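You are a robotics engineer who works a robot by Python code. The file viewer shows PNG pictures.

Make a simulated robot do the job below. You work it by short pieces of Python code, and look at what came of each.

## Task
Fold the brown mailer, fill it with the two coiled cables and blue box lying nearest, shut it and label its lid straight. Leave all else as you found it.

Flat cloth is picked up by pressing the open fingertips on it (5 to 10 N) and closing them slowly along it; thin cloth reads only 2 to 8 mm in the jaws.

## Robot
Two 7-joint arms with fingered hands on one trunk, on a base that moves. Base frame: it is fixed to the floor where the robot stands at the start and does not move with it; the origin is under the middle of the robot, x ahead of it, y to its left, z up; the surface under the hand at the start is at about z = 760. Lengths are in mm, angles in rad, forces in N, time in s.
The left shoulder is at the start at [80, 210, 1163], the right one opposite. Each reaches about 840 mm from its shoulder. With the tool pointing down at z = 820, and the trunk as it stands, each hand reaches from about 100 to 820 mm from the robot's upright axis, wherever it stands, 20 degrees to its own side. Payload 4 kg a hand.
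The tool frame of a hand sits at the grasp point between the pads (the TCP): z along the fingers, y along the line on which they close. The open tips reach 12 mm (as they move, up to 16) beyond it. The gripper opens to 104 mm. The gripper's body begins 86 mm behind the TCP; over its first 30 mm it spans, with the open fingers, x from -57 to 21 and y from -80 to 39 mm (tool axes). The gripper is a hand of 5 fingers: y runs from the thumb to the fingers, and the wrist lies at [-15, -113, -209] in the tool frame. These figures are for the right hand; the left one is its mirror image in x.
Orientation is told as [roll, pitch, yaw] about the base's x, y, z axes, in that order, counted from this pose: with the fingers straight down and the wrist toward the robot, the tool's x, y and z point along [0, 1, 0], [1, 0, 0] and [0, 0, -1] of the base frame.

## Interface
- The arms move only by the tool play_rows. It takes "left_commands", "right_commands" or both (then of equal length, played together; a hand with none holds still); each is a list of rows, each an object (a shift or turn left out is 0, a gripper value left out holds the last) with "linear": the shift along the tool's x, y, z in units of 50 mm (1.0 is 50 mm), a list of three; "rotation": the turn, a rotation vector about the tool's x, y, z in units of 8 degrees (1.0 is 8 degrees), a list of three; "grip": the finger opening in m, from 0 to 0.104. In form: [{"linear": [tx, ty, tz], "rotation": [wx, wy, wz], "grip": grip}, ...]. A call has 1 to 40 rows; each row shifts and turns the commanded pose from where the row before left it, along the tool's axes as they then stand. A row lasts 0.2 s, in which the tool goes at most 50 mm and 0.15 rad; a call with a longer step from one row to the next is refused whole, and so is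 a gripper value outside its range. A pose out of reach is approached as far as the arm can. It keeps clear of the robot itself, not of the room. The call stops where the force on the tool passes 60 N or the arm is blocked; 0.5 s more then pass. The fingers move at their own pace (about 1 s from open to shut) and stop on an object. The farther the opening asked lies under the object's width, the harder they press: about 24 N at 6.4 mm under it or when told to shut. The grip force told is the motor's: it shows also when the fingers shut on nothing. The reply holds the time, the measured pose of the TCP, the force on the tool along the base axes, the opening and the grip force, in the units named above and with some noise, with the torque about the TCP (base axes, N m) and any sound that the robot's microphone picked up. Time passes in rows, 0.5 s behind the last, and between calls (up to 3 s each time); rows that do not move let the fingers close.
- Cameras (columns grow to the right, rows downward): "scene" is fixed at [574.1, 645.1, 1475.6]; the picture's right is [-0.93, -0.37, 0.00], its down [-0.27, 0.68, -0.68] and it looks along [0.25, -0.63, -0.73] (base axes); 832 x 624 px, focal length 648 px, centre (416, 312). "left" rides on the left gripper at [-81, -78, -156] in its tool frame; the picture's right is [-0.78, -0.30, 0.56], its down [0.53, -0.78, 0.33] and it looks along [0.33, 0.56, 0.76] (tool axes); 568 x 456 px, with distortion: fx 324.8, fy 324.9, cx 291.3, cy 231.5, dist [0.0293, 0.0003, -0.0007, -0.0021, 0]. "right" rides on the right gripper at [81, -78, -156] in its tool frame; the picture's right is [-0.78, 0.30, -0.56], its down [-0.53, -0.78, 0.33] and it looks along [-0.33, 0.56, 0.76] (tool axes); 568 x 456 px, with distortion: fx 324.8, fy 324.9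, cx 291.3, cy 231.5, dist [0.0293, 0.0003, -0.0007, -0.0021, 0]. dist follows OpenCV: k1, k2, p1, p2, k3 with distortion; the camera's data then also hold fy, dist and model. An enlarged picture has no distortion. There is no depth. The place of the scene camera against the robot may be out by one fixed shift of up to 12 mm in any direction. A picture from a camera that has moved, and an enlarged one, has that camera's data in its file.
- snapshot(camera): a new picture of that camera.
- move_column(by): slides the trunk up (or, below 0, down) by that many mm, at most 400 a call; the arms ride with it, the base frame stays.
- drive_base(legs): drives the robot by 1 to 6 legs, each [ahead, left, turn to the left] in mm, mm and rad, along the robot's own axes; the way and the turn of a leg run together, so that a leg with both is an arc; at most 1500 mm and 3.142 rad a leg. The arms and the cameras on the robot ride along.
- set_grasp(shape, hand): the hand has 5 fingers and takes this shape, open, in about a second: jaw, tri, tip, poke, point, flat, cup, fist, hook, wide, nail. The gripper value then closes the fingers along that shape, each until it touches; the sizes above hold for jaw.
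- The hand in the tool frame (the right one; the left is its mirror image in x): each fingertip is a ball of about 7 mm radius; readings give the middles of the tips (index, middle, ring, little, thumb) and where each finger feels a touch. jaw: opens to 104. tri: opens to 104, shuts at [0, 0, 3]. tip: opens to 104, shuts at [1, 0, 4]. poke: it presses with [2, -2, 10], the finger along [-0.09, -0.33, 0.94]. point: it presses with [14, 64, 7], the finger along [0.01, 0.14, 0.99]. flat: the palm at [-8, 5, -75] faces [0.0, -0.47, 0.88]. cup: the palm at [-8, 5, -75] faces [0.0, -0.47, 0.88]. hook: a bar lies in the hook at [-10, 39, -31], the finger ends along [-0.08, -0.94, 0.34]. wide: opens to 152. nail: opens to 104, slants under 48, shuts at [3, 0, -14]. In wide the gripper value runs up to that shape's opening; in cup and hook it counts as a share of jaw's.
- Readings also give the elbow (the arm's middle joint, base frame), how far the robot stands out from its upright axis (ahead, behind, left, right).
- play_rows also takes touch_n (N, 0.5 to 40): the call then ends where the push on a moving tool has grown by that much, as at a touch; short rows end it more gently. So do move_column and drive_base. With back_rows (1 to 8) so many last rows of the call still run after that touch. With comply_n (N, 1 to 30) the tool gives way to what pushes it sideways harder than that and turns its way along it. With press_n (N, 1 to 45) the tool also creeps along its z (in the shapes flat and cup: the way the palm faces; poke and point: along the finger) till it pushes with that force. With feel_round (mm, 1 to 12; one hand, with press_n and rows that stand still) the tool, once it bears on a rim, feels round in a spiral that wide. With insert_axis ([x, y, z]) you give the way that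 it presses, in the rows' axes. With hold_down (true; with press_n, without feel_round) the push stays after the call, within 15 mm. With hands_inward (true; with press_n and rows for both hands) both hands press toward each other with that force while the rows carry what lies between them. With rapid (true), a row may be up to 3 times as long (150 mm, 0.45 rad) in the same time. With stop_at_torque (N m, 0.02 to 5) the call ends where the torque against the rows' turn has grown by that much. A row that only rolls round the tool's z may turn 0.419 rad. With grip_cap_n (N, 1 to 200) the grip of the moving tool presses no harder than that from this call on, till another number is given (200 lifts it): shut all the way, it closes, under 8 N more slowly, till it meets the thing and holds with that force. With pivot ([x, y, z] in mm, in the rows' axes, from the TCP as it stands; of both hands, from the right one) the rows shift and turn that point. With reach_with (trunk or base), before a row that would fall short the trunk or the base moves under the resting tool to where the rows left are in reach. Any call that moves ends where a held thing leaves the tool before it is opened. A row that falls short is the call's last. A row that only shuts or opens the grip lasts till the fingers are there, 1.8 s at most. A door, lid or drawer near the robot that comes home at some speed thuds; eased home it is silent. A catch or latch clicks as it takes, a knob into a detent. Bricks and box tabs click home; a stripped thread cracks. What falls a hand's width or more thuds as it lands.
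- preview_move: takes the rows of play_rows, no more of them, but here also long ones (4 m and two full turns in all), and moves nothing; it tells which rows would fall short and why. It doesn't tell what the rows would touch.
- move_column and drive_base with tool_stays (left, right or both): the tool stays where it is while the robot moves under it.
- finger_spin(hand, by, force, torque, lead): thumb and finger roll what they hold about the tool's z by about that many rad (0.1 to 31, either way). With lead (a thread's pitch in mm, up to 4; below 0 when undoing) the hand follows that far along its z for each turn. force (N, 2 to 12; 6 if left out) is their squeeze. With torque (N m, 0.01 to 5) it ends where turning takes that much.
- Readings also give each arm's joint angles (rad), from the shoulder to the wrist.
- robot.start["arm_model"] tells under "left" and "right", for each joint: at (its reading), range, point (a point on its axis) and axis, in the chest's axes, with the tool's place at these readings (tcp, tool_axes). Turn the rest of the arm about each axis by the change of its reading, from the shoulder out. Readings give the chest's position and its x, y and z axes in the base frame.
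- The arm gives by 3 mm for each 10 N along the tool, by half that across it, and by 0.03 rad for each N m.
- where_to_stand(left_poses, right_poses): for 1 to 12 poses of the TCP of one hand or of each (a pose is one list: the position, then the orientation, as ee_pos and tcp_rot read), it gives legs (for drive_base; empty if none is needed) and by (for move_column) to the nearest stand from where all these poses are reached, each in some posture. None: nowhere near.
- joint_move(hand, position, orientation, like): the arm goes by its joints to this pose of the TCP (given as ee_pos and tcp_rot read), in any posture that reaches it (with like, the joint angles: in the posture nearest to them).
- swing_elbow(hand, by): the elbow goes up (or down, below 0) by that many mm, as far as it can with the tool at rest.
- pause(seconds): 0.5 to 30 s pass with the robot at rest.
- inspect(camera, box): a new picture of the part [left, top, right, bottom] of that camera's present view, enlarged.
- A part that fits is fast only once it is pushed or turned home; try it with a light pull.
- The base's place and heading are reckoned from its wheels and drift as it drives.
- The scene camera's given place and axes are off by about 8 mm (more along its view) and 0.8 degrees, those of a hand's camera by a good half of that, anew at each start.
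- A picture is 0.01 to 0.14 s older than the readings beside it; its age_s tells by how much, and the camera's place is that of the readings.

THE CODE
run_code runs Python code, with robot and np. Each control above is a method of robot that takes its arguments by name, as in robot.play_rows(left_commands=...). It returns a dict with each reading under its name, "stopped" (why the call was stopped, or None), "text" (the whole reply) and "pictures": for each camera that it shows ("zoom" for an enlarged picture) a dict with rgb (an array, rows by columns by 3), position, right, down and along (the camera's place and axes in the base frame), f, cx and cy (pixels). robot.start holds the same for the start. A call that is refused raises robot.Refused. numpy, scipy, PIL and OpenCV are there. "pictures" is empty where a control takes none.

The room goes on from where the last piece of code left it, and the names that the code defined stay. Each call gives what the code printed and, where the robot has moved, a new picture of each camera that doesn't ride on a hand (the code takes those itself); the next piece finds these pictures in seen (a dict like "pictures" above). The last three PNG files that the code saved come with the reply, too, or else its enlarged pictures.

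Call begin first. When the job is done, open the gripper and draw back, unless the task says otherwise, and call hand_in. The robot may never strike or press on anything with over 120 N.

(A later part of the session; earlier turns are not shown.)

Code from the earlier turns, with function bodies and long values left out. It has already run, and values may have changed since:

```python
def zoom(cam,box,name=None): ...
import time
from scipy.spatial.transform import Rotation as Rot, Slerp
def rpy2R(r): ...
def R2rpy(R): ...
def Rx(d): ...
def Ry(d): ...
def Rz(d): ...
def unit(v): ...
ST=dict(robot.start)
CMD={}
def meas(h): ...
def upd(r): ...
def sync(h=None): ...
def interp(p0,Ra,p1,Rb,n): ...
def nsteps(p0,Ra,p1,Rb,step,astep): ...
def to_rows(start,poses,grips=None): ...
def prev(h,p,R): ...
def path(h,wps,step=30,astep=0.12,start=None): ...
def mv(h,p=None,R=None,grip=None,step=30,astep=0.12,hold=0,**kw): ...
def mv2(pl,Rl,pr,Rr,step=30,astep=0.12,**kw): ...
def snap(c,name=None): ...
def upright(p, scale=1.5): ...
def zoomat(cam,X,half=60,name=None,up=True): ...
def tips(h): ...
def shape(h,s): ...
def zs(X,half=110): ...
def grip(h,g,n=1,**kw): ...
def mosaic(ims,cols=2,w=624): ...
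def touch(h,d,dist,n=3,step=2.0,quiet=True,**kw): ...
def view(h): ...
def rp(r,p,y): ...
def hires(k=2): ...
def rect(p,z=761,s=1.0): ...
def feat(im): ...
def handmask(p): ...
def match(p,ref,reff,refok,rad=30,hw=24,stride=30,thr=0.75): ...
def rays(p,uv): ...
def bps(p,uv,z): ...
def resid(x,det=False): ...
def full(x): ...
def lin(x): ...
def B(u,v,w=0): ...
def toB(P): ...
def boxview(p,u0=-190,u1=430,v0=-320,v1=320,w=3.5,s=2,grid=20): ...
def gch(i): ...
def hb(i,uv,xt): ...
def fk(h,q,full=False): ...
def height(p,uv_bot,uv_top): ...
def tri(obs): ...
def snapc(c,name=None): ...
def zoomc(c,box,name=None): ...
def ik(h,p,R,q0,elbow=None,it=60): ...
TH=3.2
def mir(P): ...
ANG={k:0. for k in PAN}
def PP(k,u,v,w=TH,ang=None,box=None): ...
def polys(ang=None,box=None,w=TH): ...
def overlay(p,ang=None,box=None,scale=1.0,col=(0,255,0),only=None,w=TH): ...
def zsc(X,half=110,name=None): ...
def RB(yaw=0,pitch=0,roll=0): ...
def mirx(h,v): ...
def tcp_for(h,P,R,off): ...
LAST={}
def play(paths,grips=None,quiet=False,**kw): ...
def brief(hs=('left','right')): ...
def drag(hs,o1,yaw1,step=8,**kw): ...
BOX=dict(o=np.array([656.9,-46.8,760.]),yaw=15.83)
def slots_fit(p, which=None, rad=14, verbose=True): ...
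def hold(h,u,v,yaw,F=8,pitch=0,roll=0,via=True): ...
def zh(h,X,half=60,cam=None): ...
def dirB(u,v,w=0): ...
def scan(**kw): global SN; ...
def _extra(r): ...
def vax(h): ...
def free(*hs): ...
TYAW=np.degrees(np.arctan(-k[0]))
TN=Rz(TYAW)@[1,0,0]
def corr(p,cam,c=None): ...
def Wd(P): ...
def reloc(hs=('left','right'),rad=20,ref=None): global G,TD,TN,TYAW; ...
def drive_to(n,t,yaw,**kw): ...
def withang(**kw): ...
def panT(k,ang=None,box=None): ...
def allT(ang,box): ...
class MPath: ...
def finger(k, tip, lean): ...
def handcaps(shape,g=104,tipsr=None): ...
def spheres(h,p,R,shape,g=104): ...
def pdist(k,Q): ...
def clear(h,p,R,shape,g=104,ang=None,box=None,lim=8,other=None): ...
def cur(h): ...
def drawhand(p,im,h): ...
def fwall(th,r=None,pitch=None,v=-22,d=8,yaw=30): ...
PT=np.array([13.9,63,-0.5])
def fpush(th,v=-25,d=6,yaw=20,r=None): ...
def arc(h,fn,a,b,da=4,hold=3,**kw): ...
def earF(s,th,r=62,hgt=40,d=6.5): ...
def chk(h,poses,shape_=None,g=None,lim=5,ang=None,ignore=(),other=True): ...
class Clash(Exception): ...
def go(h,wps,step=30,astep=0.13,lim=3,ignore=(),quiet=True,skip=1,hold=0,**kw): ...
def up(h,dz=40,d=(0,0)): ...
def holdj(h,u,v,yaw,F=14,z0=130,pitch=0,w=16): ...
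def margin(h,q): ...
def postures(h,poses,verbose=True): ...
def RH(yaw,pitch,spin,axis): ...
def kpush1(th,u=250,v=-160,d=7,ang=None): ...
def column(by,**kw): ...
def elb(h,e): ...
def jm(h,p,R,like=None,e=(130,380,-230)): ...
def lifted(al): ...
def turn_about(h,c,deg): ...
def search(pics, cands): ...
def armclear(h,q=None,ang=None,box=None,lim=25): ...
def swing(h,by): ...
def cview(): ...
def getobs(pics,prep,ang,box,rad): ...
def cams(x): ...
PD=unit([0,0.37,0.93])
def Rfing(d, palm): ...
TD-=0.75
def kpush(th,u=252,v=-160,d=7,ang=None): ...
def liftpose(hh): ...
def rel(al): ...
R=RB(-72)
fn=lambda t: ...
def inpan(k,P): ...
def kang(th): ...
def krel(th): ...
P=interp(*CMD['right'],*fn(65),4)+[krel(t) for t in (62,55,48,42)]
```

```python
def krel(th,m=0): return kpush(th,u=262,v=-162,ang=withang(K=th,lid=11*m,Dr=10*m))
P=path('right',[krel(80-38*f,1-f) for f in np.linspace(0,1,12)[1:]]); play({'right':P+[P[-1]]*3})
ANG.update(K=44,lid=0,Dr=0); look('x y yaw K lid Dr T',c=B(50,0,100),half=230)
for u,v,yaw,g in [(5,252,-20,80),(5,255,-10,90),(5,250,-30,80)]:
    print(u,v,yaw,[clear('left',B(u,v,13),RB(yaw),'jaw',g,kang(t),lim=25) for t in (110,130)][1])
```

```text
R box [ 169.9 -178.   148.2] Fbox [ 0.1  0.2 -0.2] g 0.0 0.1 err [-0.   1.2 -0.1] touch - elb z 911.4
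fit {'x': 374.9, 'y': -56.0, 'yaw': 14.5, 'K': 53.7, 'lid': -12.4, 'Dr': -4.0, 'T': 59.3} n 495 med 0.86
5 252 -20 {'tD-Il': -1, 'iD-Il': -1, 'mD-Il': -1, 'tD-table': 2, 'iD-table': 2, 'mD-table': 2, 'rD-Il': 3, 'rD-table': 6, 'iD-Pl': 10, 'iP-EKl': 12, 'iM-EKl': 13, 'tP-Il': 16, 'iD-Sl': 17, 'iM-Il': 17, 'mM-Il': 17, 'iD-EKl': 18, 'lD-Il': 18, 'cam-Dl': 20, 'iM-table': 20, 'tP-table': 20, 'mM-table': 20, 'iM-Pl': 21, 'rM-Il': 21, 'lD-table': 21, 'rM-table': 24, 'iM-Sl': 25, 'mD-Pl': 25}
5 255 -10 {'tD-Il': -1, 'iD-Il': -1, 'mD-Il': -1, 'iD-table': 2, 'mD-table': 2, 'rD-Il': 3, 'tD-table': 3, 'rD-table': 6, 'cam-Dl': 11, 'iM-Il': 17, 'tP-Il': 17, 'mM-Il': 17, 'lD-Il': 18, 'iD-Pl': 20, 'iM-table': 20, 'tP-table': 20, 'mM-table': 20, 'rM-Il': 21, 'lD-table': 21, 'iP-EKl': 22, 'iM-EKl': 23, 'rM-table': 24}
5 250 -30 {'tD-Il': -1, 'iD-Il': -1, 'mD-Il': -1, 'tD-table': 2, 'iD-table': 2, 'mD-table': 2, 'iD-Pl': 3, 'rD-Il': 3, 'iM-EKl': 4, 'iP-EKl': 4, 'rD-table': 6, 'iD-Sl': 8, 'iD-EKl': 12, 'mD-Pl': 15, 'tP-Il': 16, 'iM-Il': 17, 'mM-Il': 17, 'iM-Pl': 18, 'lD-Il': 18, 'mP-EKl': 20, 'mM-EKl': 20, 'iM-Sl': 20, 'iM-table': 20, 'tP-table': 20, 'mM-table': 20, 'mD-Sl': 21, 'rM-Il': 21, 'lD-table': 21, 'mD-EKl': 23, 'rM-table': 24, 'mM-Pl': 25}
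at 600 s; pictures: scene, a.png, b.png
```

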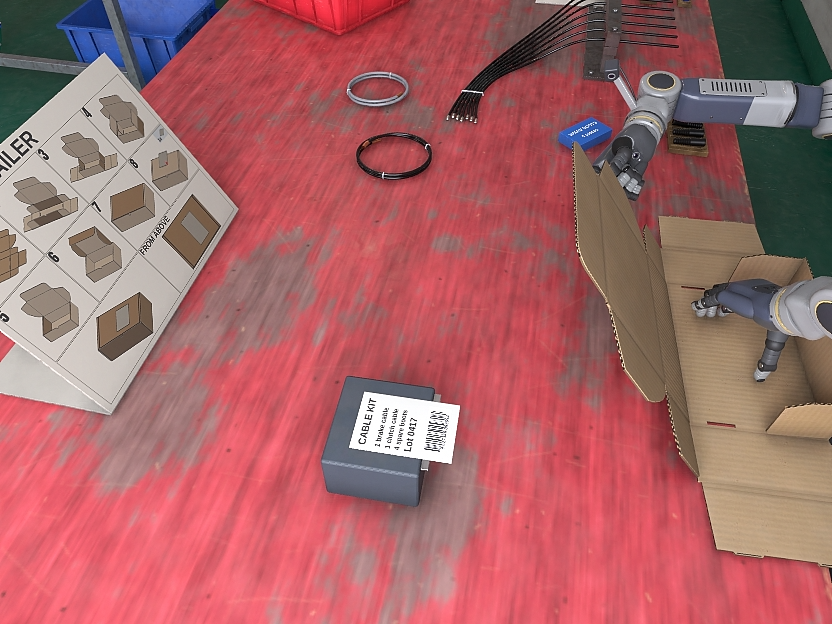

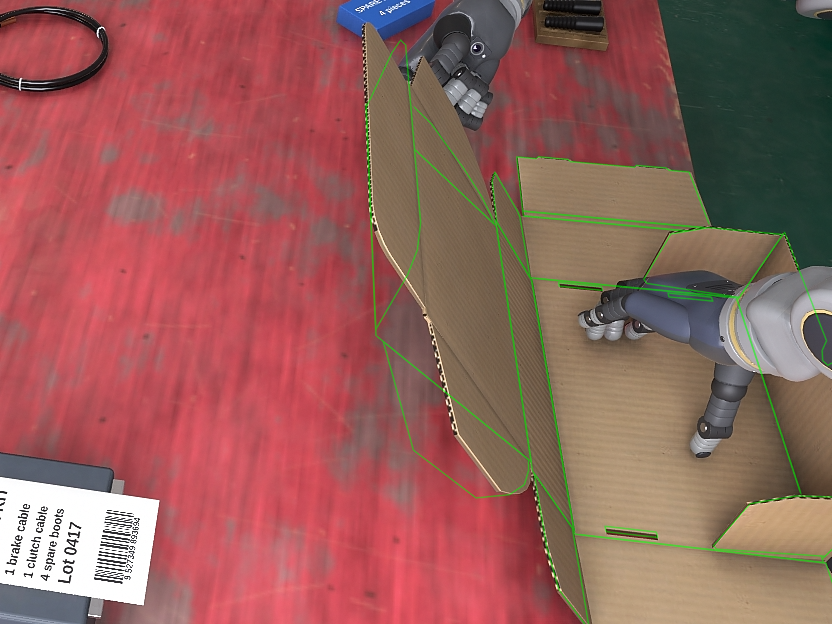

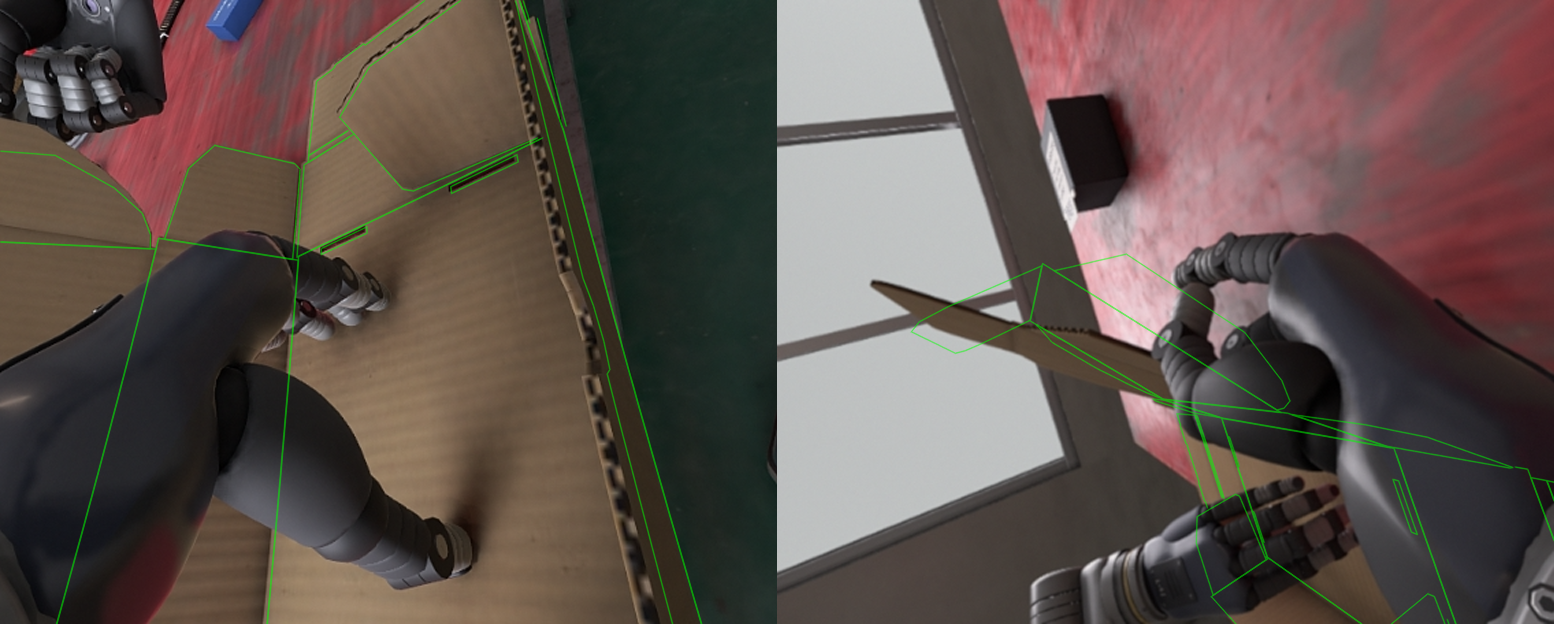

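```python
ANG.update(K=53.5,lid=0,Dr=0,T=0); fit(PS,'x y yaw K lid Dr',rads=(8,5,3))
up('left',110)
go('left',[(B(-20,120,150),RB(-50)),(B(5,254,130),RB(-15))]); grip('left',84,quiet=True)
look('x y yaw K lid',c=B(50,0,100),half=230,save_=False,rads=(8,5,3))
holdj('left',5,254,-15,F=18,z0=None)
look('x y yaw K lid',c=B(50,0,100),half=230,rads=(8,5,3))
P=[fn(t) for t in np.linspace(55,130,25)]; print(robot.preview_move(right_commands=to_rows(CMD['right'],path('right',P)))['text'][:300])
```

```text
fit {'x': 374.9, 'y': -55.7, 'yaw': 14.5, 'K': 53.6, 'lid': -0.1, 'Dr': 1.7} n 588 med 0.62
fit {'x': 374.8, 'y': -54.3, 'yaw': 14.3, 'K': 53.5, 'lid': -0.1} n 617 med 0.51
  STOP: stopped in row 8 (left hand): the force on the tool changed by as much as was asked; the c
L box [  6.5 251.9  13.8] Fbox [-1.8  0.2 16.3] g 84.3 0.0 err [0. 0. 0.] touch mt elb z 977.5
fit {'x': 374.7, 'y': -55.1, 'yaw': 14.3, 'K': 53.2, 'lid': 0.2} n 565 med 0.52
every row is in reach
right fingertips at the last pose, as now bent (base frame): [[367.0, -224.0, 878.0], [403.0, -307.0, 854.0], [419.0, -309.0, 847.0], [431.0, -308.0, 842.0], [373.0, -266.0, 875.0]]
at 616 s; pictures: scene, a.png, b.png
```

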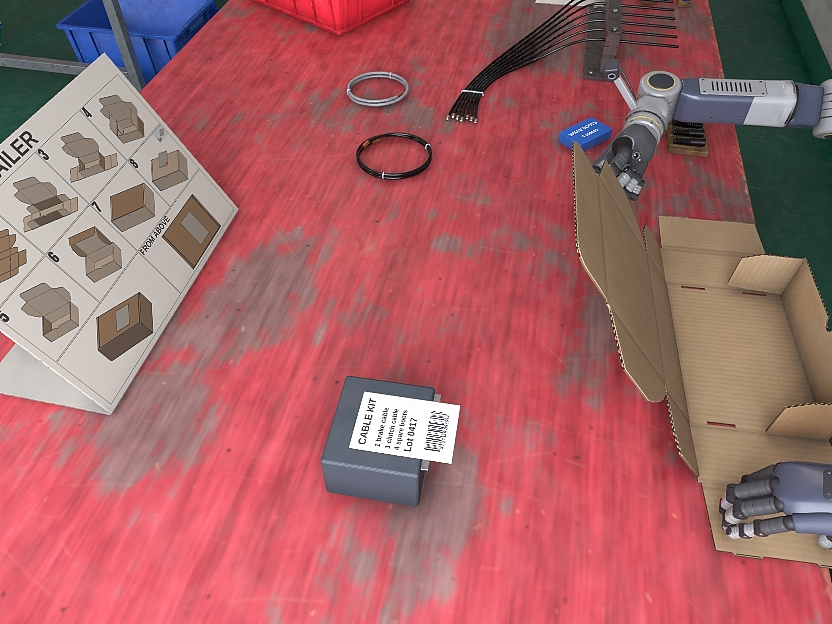

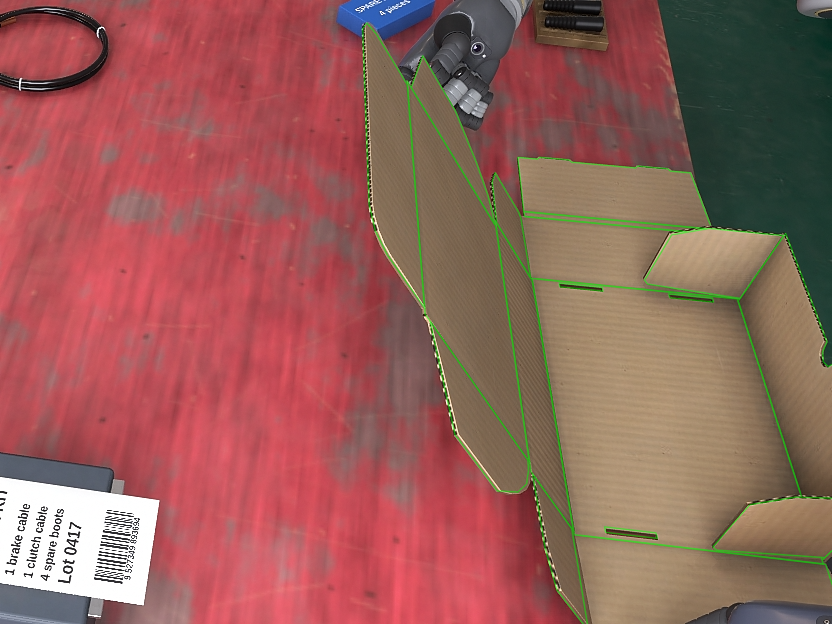

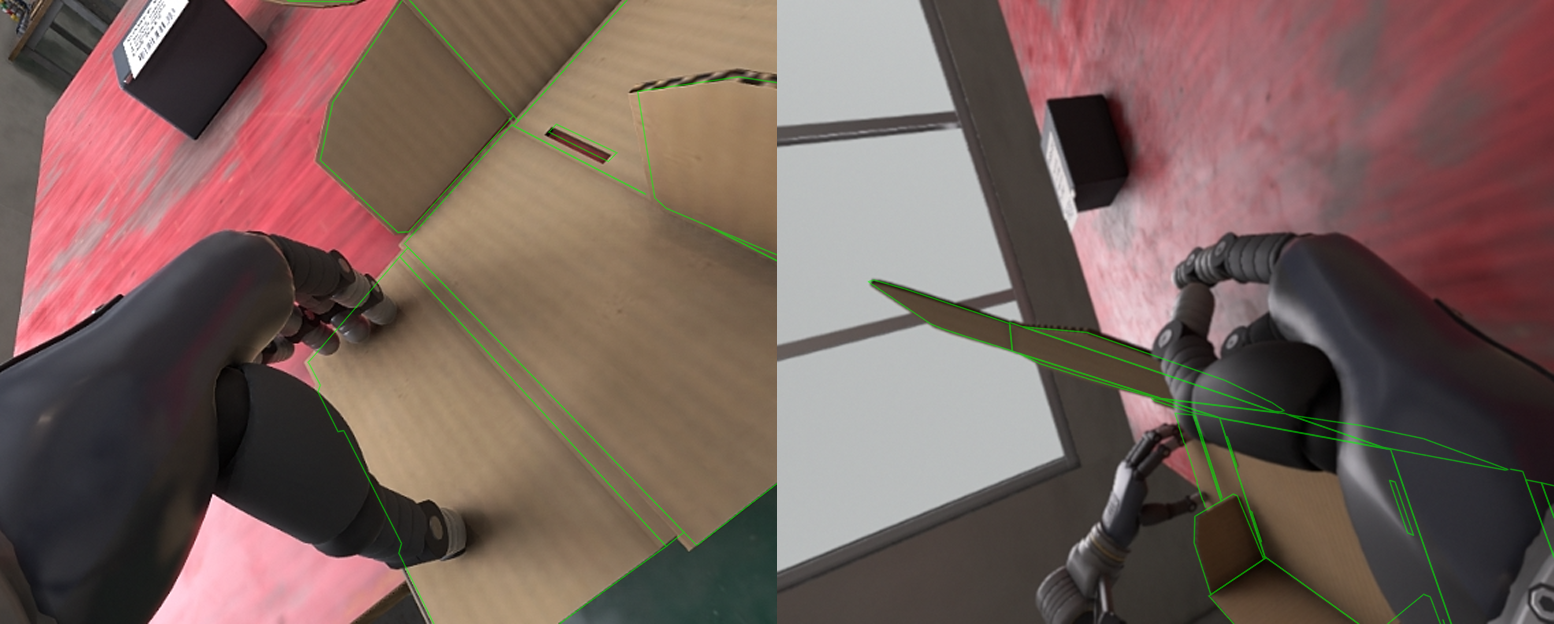

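```python
def kang(th):
    return withang(K=th,lid=np.interp(th,[52,82,128],[0,11,12]),Dr=np.interp(th,[52,82,128],[0,10,9]),T=0)
arc('right',fn,48,105,da=3); print(ST['right_elbow'],armclear('right'))
ANG.update(kang(105)); look('x y z yaw roll K lid Dr',c=B(20,0,100),half=230,save_=False); print(inpan('Dr',tips('right')[0]))
if abs(BOX['roll'])<3 and abs(ANG['K']-105)<8:
    BOX['roll']=0; BOX['o'][2]=760
    arc('right',fn,105,126,da=3,hold=5); print(ST['right_elbow'],armclear('right'))
    ANG.update(kang(126)); look('x y z yaw roll K lid Dr',c=B(20,0,100),half=230); print(inpan('Dr',tips('right')[0]))
else: show()
```

```text
R box [ -20.  -196.8  130.4] Fbox [0.7 0.3 0.8] g 96.1 0.0 err [-0.1  1.2 -0.3] touch i elb z 854.6
[198.0, -473.5, 854.6] {}
fit {'x': 373.9, 'y': -55.7, 'z': 758.7, 'yaw': 14.2, 'roll': -0.2, 'K': 107.6, 'lid': 8.0, 'Dr': 4.2} n 445 med 0.51
[ 262.43 -162.2    -4.69]
R box [ -54.9 -205.4   88.4] Fbox [ 0.8 -0.   0.6] g 0.0 0.0 err [ 0.9 -0.4  0.1] touch i elb z 852.6
[183.1, -472.6, 852.6] {}
fit {'x': 374.4, 'y': -54.6, 'z': 759.7, 'yaw': 14.0, 'roll': 0.0, 'K': 128.2, 'lid': 8.4, 'Dr': 5.9} n 404 med 0.55
[ 261.21 -163.63   -6.22]
at 624 s; pictures: scene, a.png, b.png
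```

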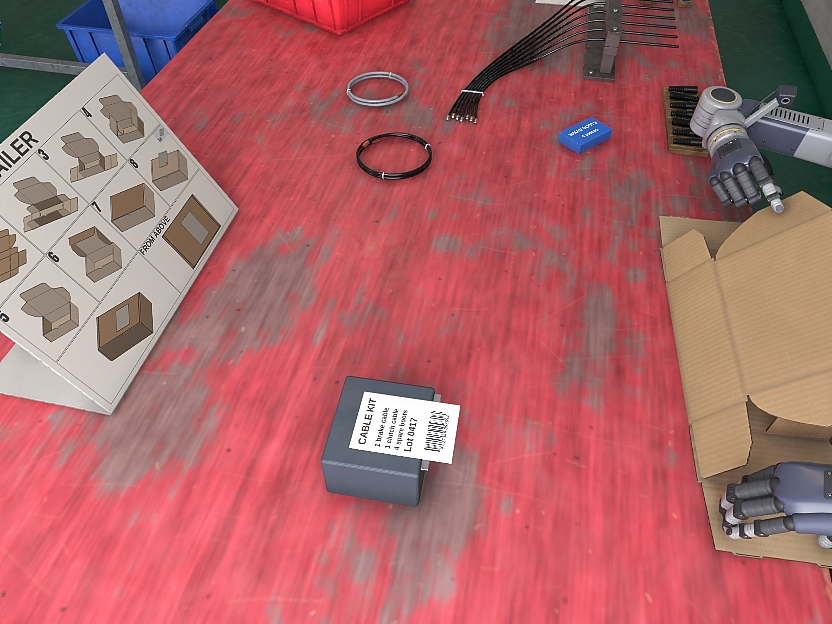

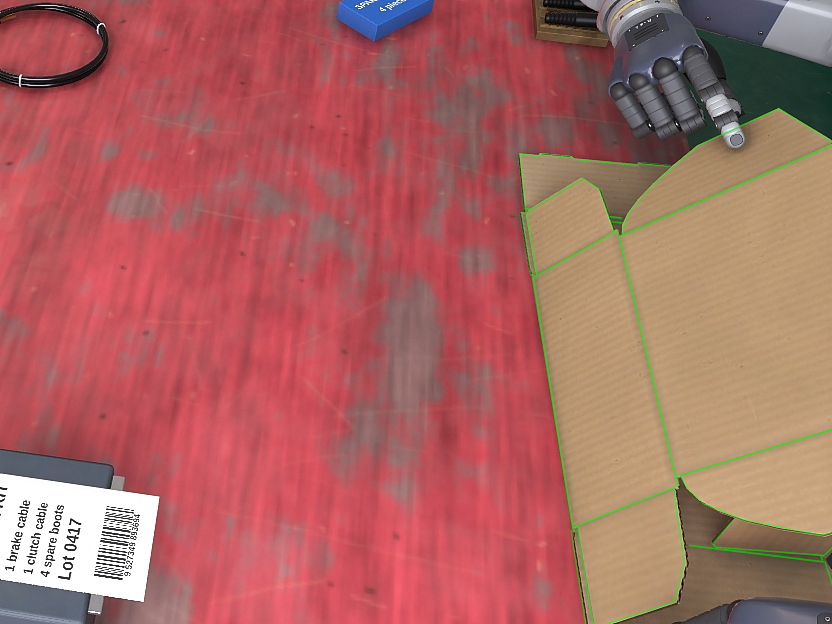

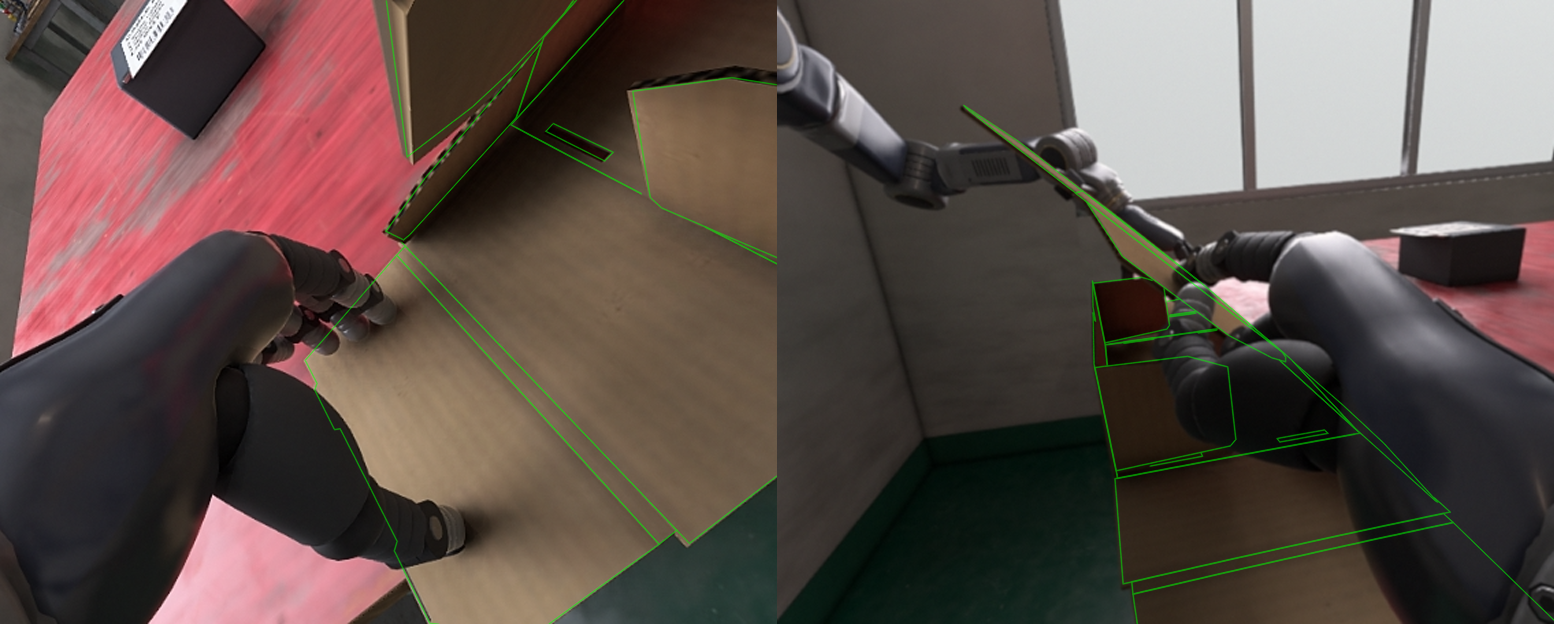

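```python
P=path('right',[krel(126-46*f,0.8*(1-f)) for f in np.linspace(0,1,16)[1:]]); play({'right':P+[P[-1]]*3})
upd(robot.pause(seconds=5))
PS=look(save_=False,c=B(20,0,100),half=230)
search(PS[:2],[(withang(K=k,lid=0,Dr=0),dict(BOX)) for k in range(84,112,2)]); BOX['roll']=0; BOX['o'][2]=760
fit(PS,'x y yaw K lid Dr F',rads=(10,6,3)); show()
```

```text
R box [  64.3 -188.7  170.5] Fbox [-0.1 -0.  -0.1] g 96.0 0.0 err [ 0.3 -0.4 -0.7] touch - elb z 874.8
fit {'x': 374.5, 'y': -54.8, 'yaw': 14.2, 'K': 90.5, 'lid': 2.1, 'Dr': -0.2, 'F': 86.5} n 552 med 0.5
at 633 s; pictures: scene, a.png, b.png
```

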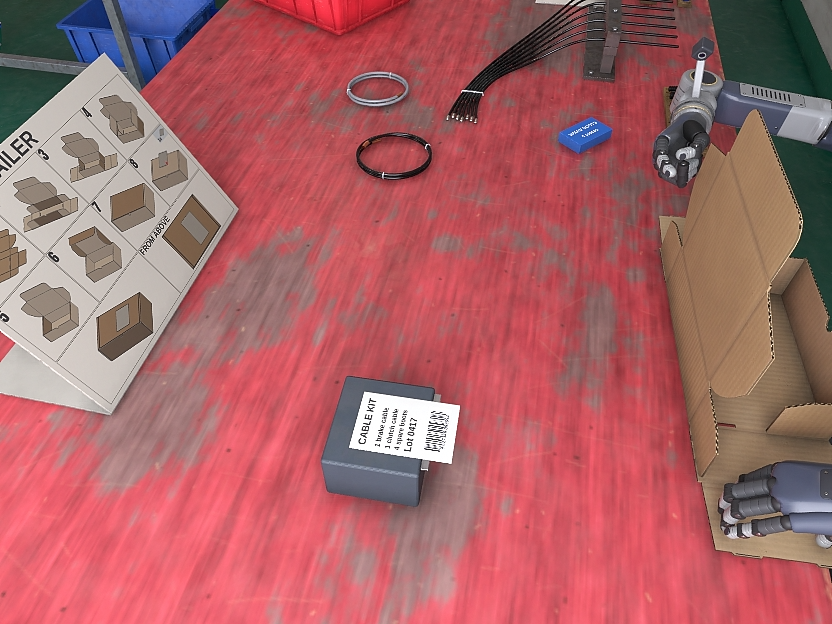

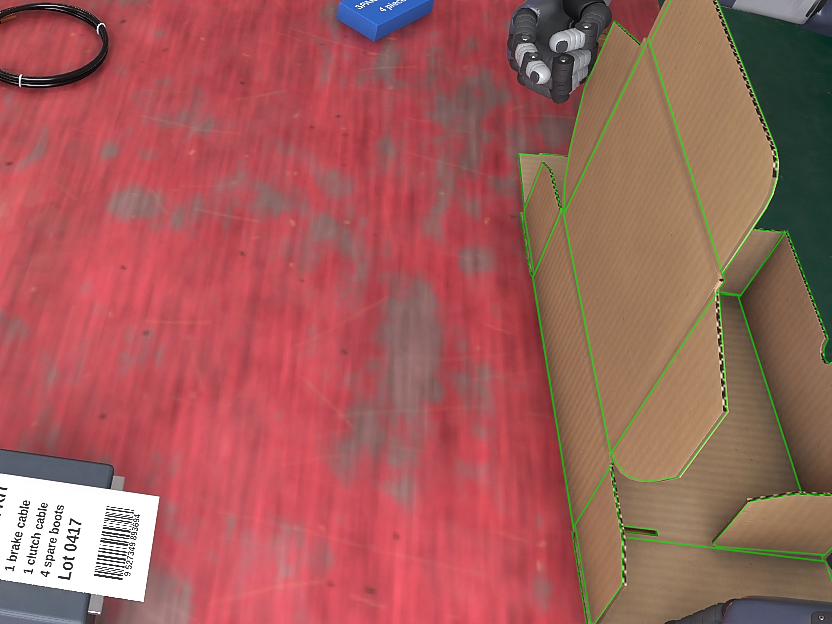

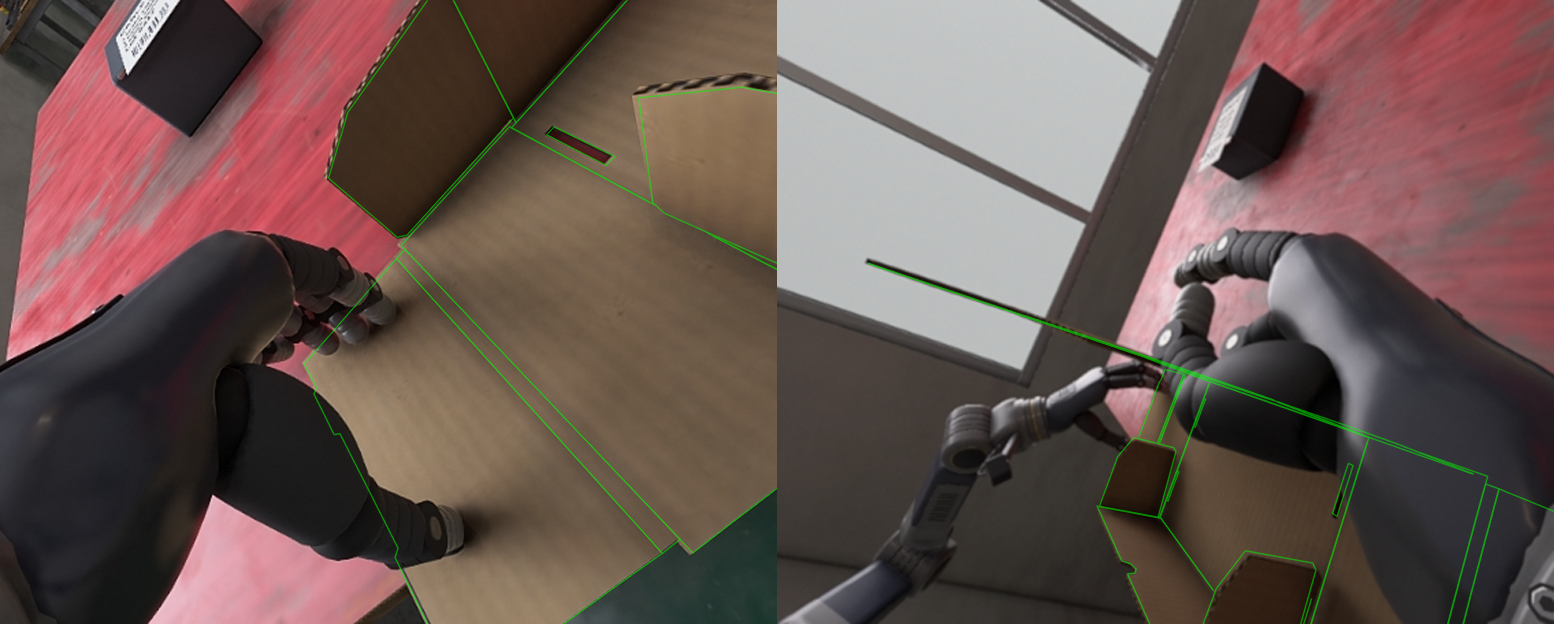

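```python
_SPH={}
def sph_local(h,shape,g):
    key=(h,shape,int(round(g)) if shape in('jaw','tri','tip','wide','nail') else 0)
    if key not in _SPH: _SPH[key]=spheres(h,np.zeros(3),np.eye(3),shape,g)
    return _SPH[key]
def minclear(h,p,R,shape,g,Ts,allow=(),other=None,cap=20,det=False):
    N,P,r=sph_local(h,shape,g); P=P@R.T+p; best=(cap,'')
    for k,T in Ts.items():
        Q=(P-T[:3,3])@T[:3,:3]; near=np.abs(Q[:,2]-TH/2)-r<cap
        for a,kk in allow:
            if kk==k or kk=='*': near&=N!=a
        if near.any():
            d=pdist(k,Q[near])-r[near]; i=d.argmin()
            if d[i]<best[0]: best=(d[i],N[near][i]+'-'+k)
    nn=P@TN-TD; d=np.where(nn>0,P[:,2]-760,np.hypot(nn,np.maximum(P[:,2]-760,0)))-r
    for a,kk in allow:
        if kk in('table','*'): d[N==a]=99
    if d.min()<best[0]: best=(d.min(),N[d.argmin()]+'-table')
    if other is not None:
        N2,P2,r2=other; D=np.linalg.norm(P[:,None]-P2[None],axis=-1)-r[:,None]-r2[None]
        if D.min()-10<best[0]: best=(D.min()-10,'other')
    return best if det else best[0]
def reach(h,p,R):
    sg=1 if h=='left' else -1; sh=np.array(ST['chest position'])+np.array(ST['chest axes']).T@np.array([77,sg*210,0.]); return np.linalg.norm(p+R@mirx(h,[-15,-113,-209])-sh)
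def RS(h,yaw,pitch,spin,axis=None):
    s=1 if h=='right' else -1
    return RB(s*yaw,pitch)@Rot.from_rotvec(unit(PD if axis is None else axis)*np.radians(s*spin)).as_matrix()
def best_ori(h,P,ang,allow,shape='point',off=None,g=0,yaws=range(30,121,10),pitches=range(-55,11,10),spins=range(-45,91,15),top=4,other=None,pref=None,cap=15):
    Ts=allT(ang,BOX); out=[]; off=PT if off is None else off
    for y in yaws:
        for pi in pitches:
            for s in spins:
                R=RS(h,y,pi,s); p=tcp_for(h,P,R,off)
                if reach(h,p,R)>585: continue
                c,w=minclear(h,p,R,shape,g,Ts,allow,other,cap=cap,det=True); pen=0 if pref is None else np.linalg.norm(np.array([y,pi,s])-pref)*0.03
                out.append((round(c-pen,1),round(c,1),y,pi,s,w))
    out.sort(key=lambda a:-a[0]); return [(float(o[1]),*o[2:]) for o in out[:top]]
def earKpt(s,th,r=64,hgt=42,d=6.5):
    k='EKl' if s>0 else 'EKr'; a=withang(**{k:th}); return PP(k,83.5+hgt,s*(124.5+r),-d,a),a,k
t0=time.time()
for th in [0,30,60,90,110,125]:
    P,a,k=earKpt(-1,th); print(th,toB(P).round(),best_ori('right',P,a,[('iD',k),('iM',k)],pref=(85,-25,0)))
print(time.time()-t0)
```

```text
0 [  91. -188.   44.] [(15.0, 110, -35, 15, ''), (15.0, 110, -25, -15, ''), (14.8, 110, -25, 0, 'iP-EKr'), (15.0, 120, -25, 15, '')]
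30 [  58. -184.   43.] [(15.0, 90, -25, 0, ''), (15.0, 80, -35, 0, ''), (15.0, 90, -35, 0, ''), (15.0, 90, -15, 0, '')]
60 [  32. -164.   43.] [(15.0, 80, -25, 0, ''), (15.0, 90, -25, 0, ''), (15.0, 80, -35, 0, ''), (15.0, 80, -15, 0, '')]
90 [  19. -133.   43.] [(15.0, 80, -25, 0, ''), (15.0, 90, -25, 0, ''), (15.0, 80, -35, 0, ''), (15.0, 80, -15, 0, '')]
110 [  20. -110.   43.] [(15.0, 90, -35, 0, ''), (15.0, 90, -25, 15, ''), (15.0, 90, -35, 15, ''), (15.0, 100, -35, 15, '')]
125 [ 26. -94.  43.] [(14.0, 90, -35, 15, 'tD-EFr'), (15.0, 110, -15, 90, ''), (14.4, 110, -25, 75, 'tD-EFr'), (13.0, 100, -25, 45, 'tD-EFr')]
10.208117961883545
at 633 s; pictures: none, as the robot has not moved
```

```python
def earK(s,th):
    h='left' if s>0 else 'right'; P,a,k=earKpt(s,th); R=RS(h,np.interp(th,[0,40,125],[106,90,90]),-35,13); return tcp_for(h,P,R,PT),R
fn=lambda t:earK(-1,t)
p,R=fn(-14)
go('right',[(CMD['right'][0]+dirB(10,-60,0),None),(p+dirB(0,-50,40),R),(p+dirB(0,-40,0),R),(p,R)],quiet=False); free('right'); print(ST['right_elbow'],armclear('right'))
print(robot.preview_move(right_commands=to_rows(CMD['right'],[fn(t) for t in np.linspace(-10,125,25)]))['text'][:200])
arc('right',fn,-14,90,da=6); arc('right',fn,90,124,da=5,hold=4); ANG['EKr']=124
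look('x y yaw K EKr',c=B(20,0,100),half=230,save_=False)
arc('right',fn,124,62,da=8); ANG['EKr']=86
look('x y yaw K EKr',c=B(20,0,100),half=230)
```

```text
R box [ 119.5 -234.8    7. ] Fbox [ 0.1 -0.1 -0.1] g 96.0 0.0 err [-1.6 -0.5  1.1] touch - elb z 980.6
[384.5, -458.6, 982.9] {}
every row is in reach
right fingertips at the last pose, as now bent (base frame): [[423.0, -140.0, 804.0], [458.0, -226.0, 806.0], [475.0, -230.0, 807.0], [487.0, -230.0, 808.0], [426.0, -181.0, 808.
R box [  20.6 -185.2    5.9] Fbox [ 0.4 -1.   0.2] g 96.0 0.1 err [ 1.2 -0.   0.8] touch i elb z 947.0
R box [  25.3 -146.8    6.1] Fbox [-0.4 -0.5  0.4] g 0.0 0.1 err [-0.8  0.6  0.9] touch i elb z 938.4
fit {'x': 372.1, 'y': -55.2, 'yaw': 13.7, 'K': 86.9, 'EKr': 125.3} n 547 med 0.52
R box [  34.8 -213.8    8.2] Fbox [-0.1  0.1  0. ] g 0.0 0.1 err [ 1.3  0.4 -0.3] touch - elb z 954.6
fit {'x': 372.1, 'y': -55.1, 'yaw': 13.6, 'K': 83.9, 'EKr': 85.6} n 567 med 0.52
at 647 s; pictures: scene, a.png, b.png
```

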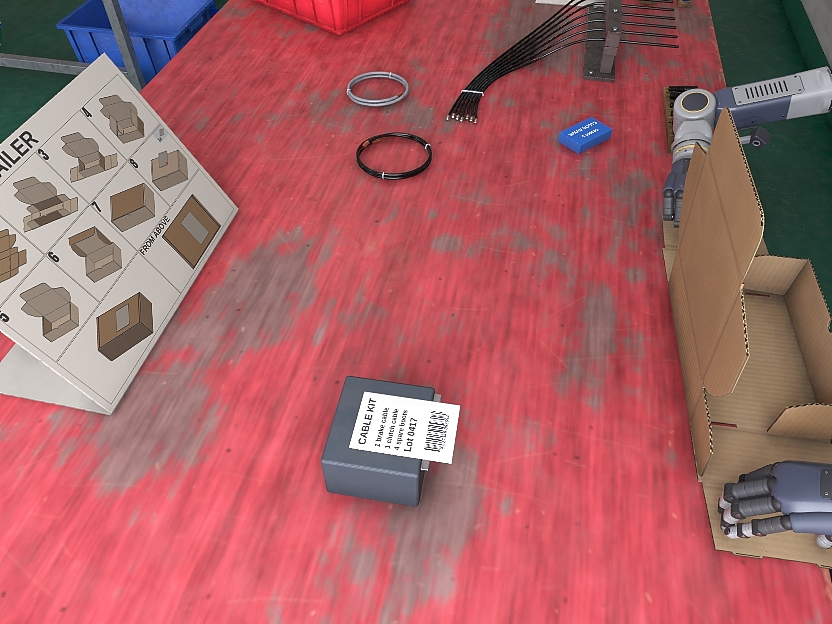

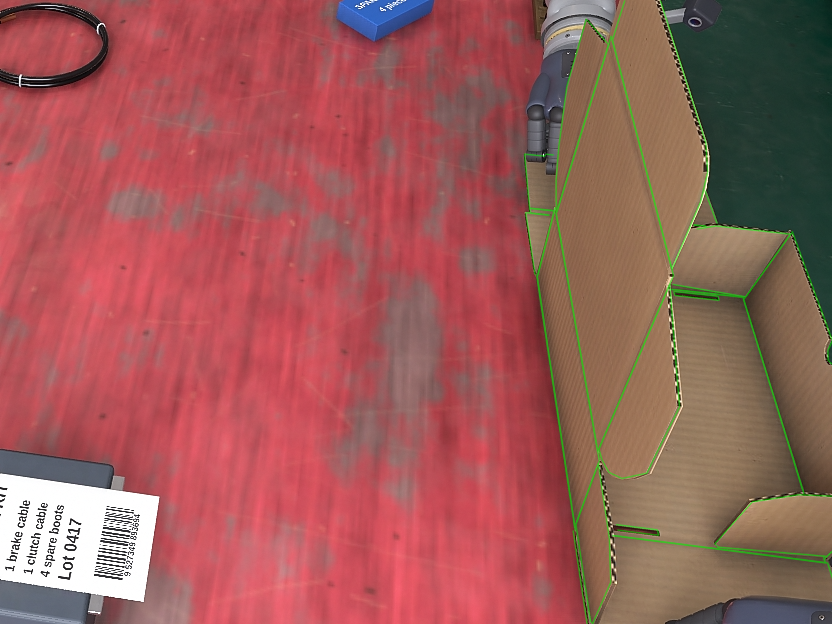

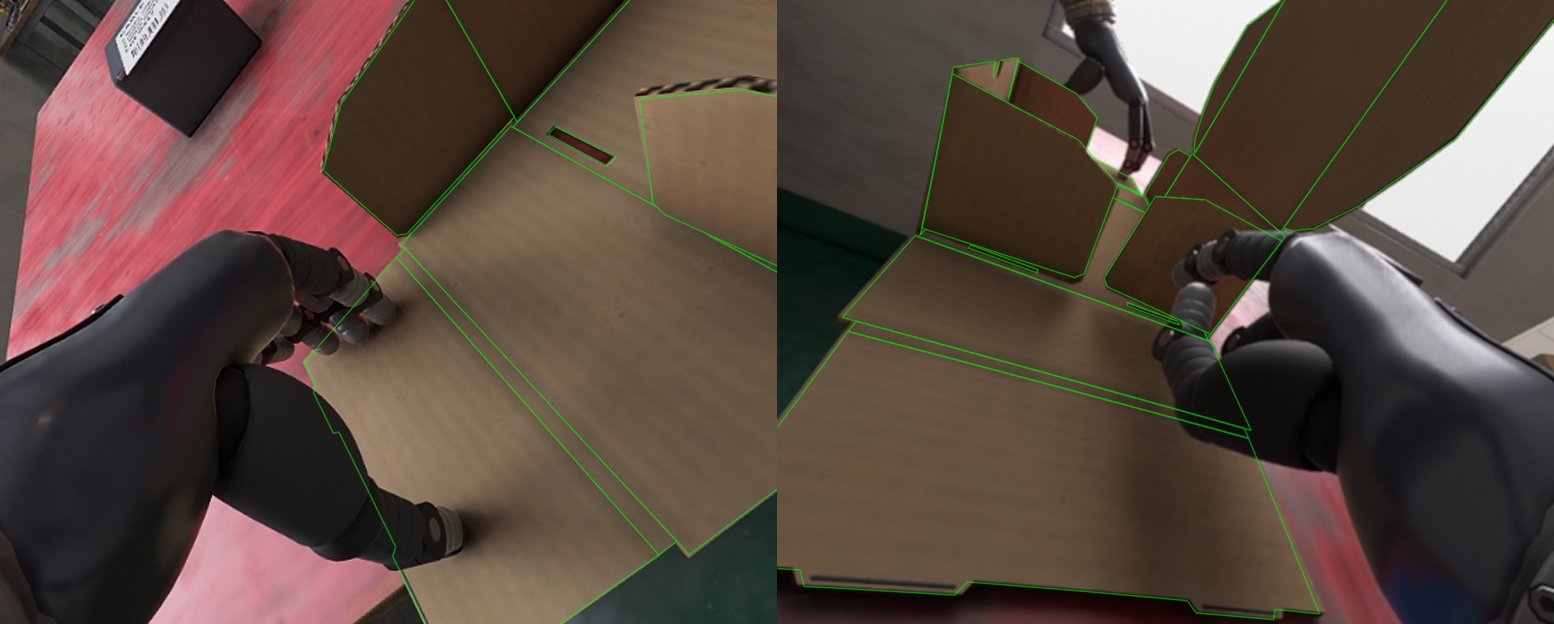

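```python
up('right',0,(-10,-60)); go('right',[(B(-20,-330,120),RB(60,-20)),(B(-60,-330,170),RB(20,-10))])
up('left',60,(0,20)); go('left',[(B(-60,330,170),RB(-20,-10))])
def basepose():
    x,y,hd=ST['robot x, y, heading']; return np.array([x,y,0.]),np.degrees(hd)
def drive_box(u,v,relyaw,check=True):
    goal=B(u,v); goal[2]=0; yaw=BOX['yaw']+relyaw; p0,h0=basepose()
    n=goal@TN-TD; print('base n to table edge',round(n),'rel table yaw',round(yaw-TYAW))
    assert -470<n<-285
    legs=[]; 
    if check:
        for h in ('left','right'):
            p,R=meas(h); l=Rz(-h0)@(p-p0); P=[]
            for f in np.linspace(0,1,8): P.append((p0+(goal-p0)*f+Rz(h0+(yaw-h0)*f)@l,Rz((yaw-h0)*f)@R))
            w=chk(h,P,lim=25,other=False)
            if w: raise Clash(f'{h} {w}')
    N=3
    for i in range(N):
        hm=h0+(yaw-h0)*(i+.5)/N; d=Rz(-hm)@(goal-p0)/N; legs.append([float(d[0]),float(d[1]),float(np.radians(yaw-h0)/N)])
    r=upd(robot.drive_base(legs=legs)); sync(); p1,h1=basepose(); print(r['stopped'],toB(p1)[:2].round(),round(h1-BOX['yaw'],1),ST['stands out']); return r
print(toB(basepose()[0]),basepose()[1]-BOX['yaw'])
go('left',[(B(-60,420,170),RB(-10,-10))]); go('right',[(B(-90,-300,190),RB(20,-10))])
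drive_box(-420,30,-17)
reloc(); look('x y yaw F K EKr EKl EFl EFr',c=B(20,0,100),half=230)
```

```text
Traceback (most recent call last):
  File "code77", line 2, in <module>
    up('right',0,(-10,-60)); go('right',[(B(-20,-330,120),RB(60,-20)),(B(-60,-330,170),RB(20,-10))])
                             ~~^^^^^^^^^^^^^^^^^^^^^^^^^^^^^^^^^^^^^^^^^^^^^^^^^^^^^^^^^^^^^^^^^^^^^
  File "code43", line 15, in go
    if not t.startswith('every row is in reach'): raise Clash(t)
                                                  ^^^^^^^^^^^^^^
Clash: right hand would fall short: row 7, 8, 10, 11 (row 7: joint 1, 6 at its end (1 is at the shoulder); short by 7.0 mm and 0.052 rad; another posture of the arm reaches the last pose; with reach_with the robot looks for a place from which the rows are in reach)
right fingertips at the last pose, as now bent (base frame): [[435.0, -344.0, 942.0], [382.0, -406.0, 985.0], [387.0, -422.0, 991.0], [393.0, -432.0, 995.0], [403.0, -361.0, 963.0]]
at 649 s; pictures: scene
```

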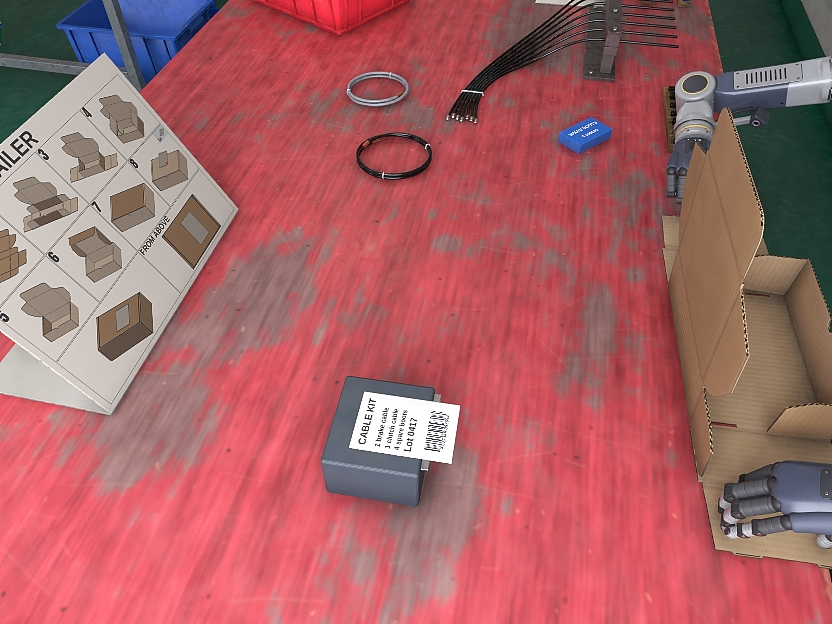

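```python
up('left',40,(0,20)); column(90)
def basepose():
    x,y,hd=ST['robot x, y, heading']; return np.array([x,y,0.]),np.degrees(hd)
def drive_box(u,v,relyaw,stay='both'):
    goal=B(u,v); goal[2]=0; yaw=BOX['yaw']+relyaw; p0,h0=basepose()
    n=goal@TN-TD; print('base to table edge',round(n),'rel table yaw',round(yaw-TYAW))
    assert -480<n<-285
    N=3; legs=[]
    for i in range(N):
        hm=h0+(yaw-h0)*(i+.5)/N; d=Rz(-hm)@(goal-p0)/N; legs.append([float(d[0]),float(d[1]),float(np.radians(yaw-h0)/N)])
    r=upd(robot.drive_base(legs=legs,**({'tool_stays':stay} if stay else {}))); LAST.clear(); LAST.update(r); brief(); sync(); p1,h1=basepose(); print(r['stopped'],toB(p1)[:2].round(),round(h1-BOX['yaw'],1),ST['stands out']); return r
print(toB(basepose()[0]),basepose()[1]-BOX['yaw']); brief()
go('right',[(B(0,-300,150),RB(60,-20))]); go('left',[(B(0,320,150),RB(-40,-10))])
drive_box(-420,30,-17)
print(ST['left_joint angles'],ST['right_joint angles'])
reloc(); look('x y yaw F K EKr EKl EFl EFr',c=B(20,0,100),half=230)
```

```text
None [-27.8, -177.7, 1190.9]
[-414.56  -22.15 -760.  ] 18.663323372944305
L box [  6.7 271.7 133.9] Fbox [-0.   1.1  0.3] g 82.0 0.1 err [0. 0. 0.] touch - elb z 1087.3
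R box [  23.3 -272.9  100.1] Fbox [ 0.2  0.1 -0.4] g 0.0 0.1 err [0. 0. 0.] touch - elb z 1053.2
base to table edge -362 rel table yaw -14
L box [  2.6 319.4 150.6] Fbox [ 0.4 -0.1  0.5] g 82.0 0.1 err [ 2.7 -0.   0.6] touch - elb z 1259.0
R box [  -1.3 -302.5  149.3] Fbox [-0.3  0.3 -0.4] g 0.0 0.1 err [-0.6 -2.8 -0.7] touch - elb z 949.9
None [-424.   18.] -12.0 [537.0, 270.0, 543.0, 453.0]
[1.861, 1.759, -2.11, 1.918, 2.56, -0.433, -1.295] [1.021, 0.682, -0.813, 1.449, 1.48, -1.613, -1.199]
left 2 [ 1.67 -3.17  0.  ]
right 24 [-0.83 -5.88  0.  ]
shift [-0.61 -5.73 -0.25] at [ 574.54 -286.37] med res 0.22
fit {'x': 372.1, 'y': -58.6, 'yaw': 13.5, 'F': 87.8, 'K': 83.8, 'EKr': 85.6, 'EKl': -0.7, 'EFl': 84.7, 'EFr': 85.3} n 815 med 0.51
at 663 s; pictures: scene, a.png, b.png
```

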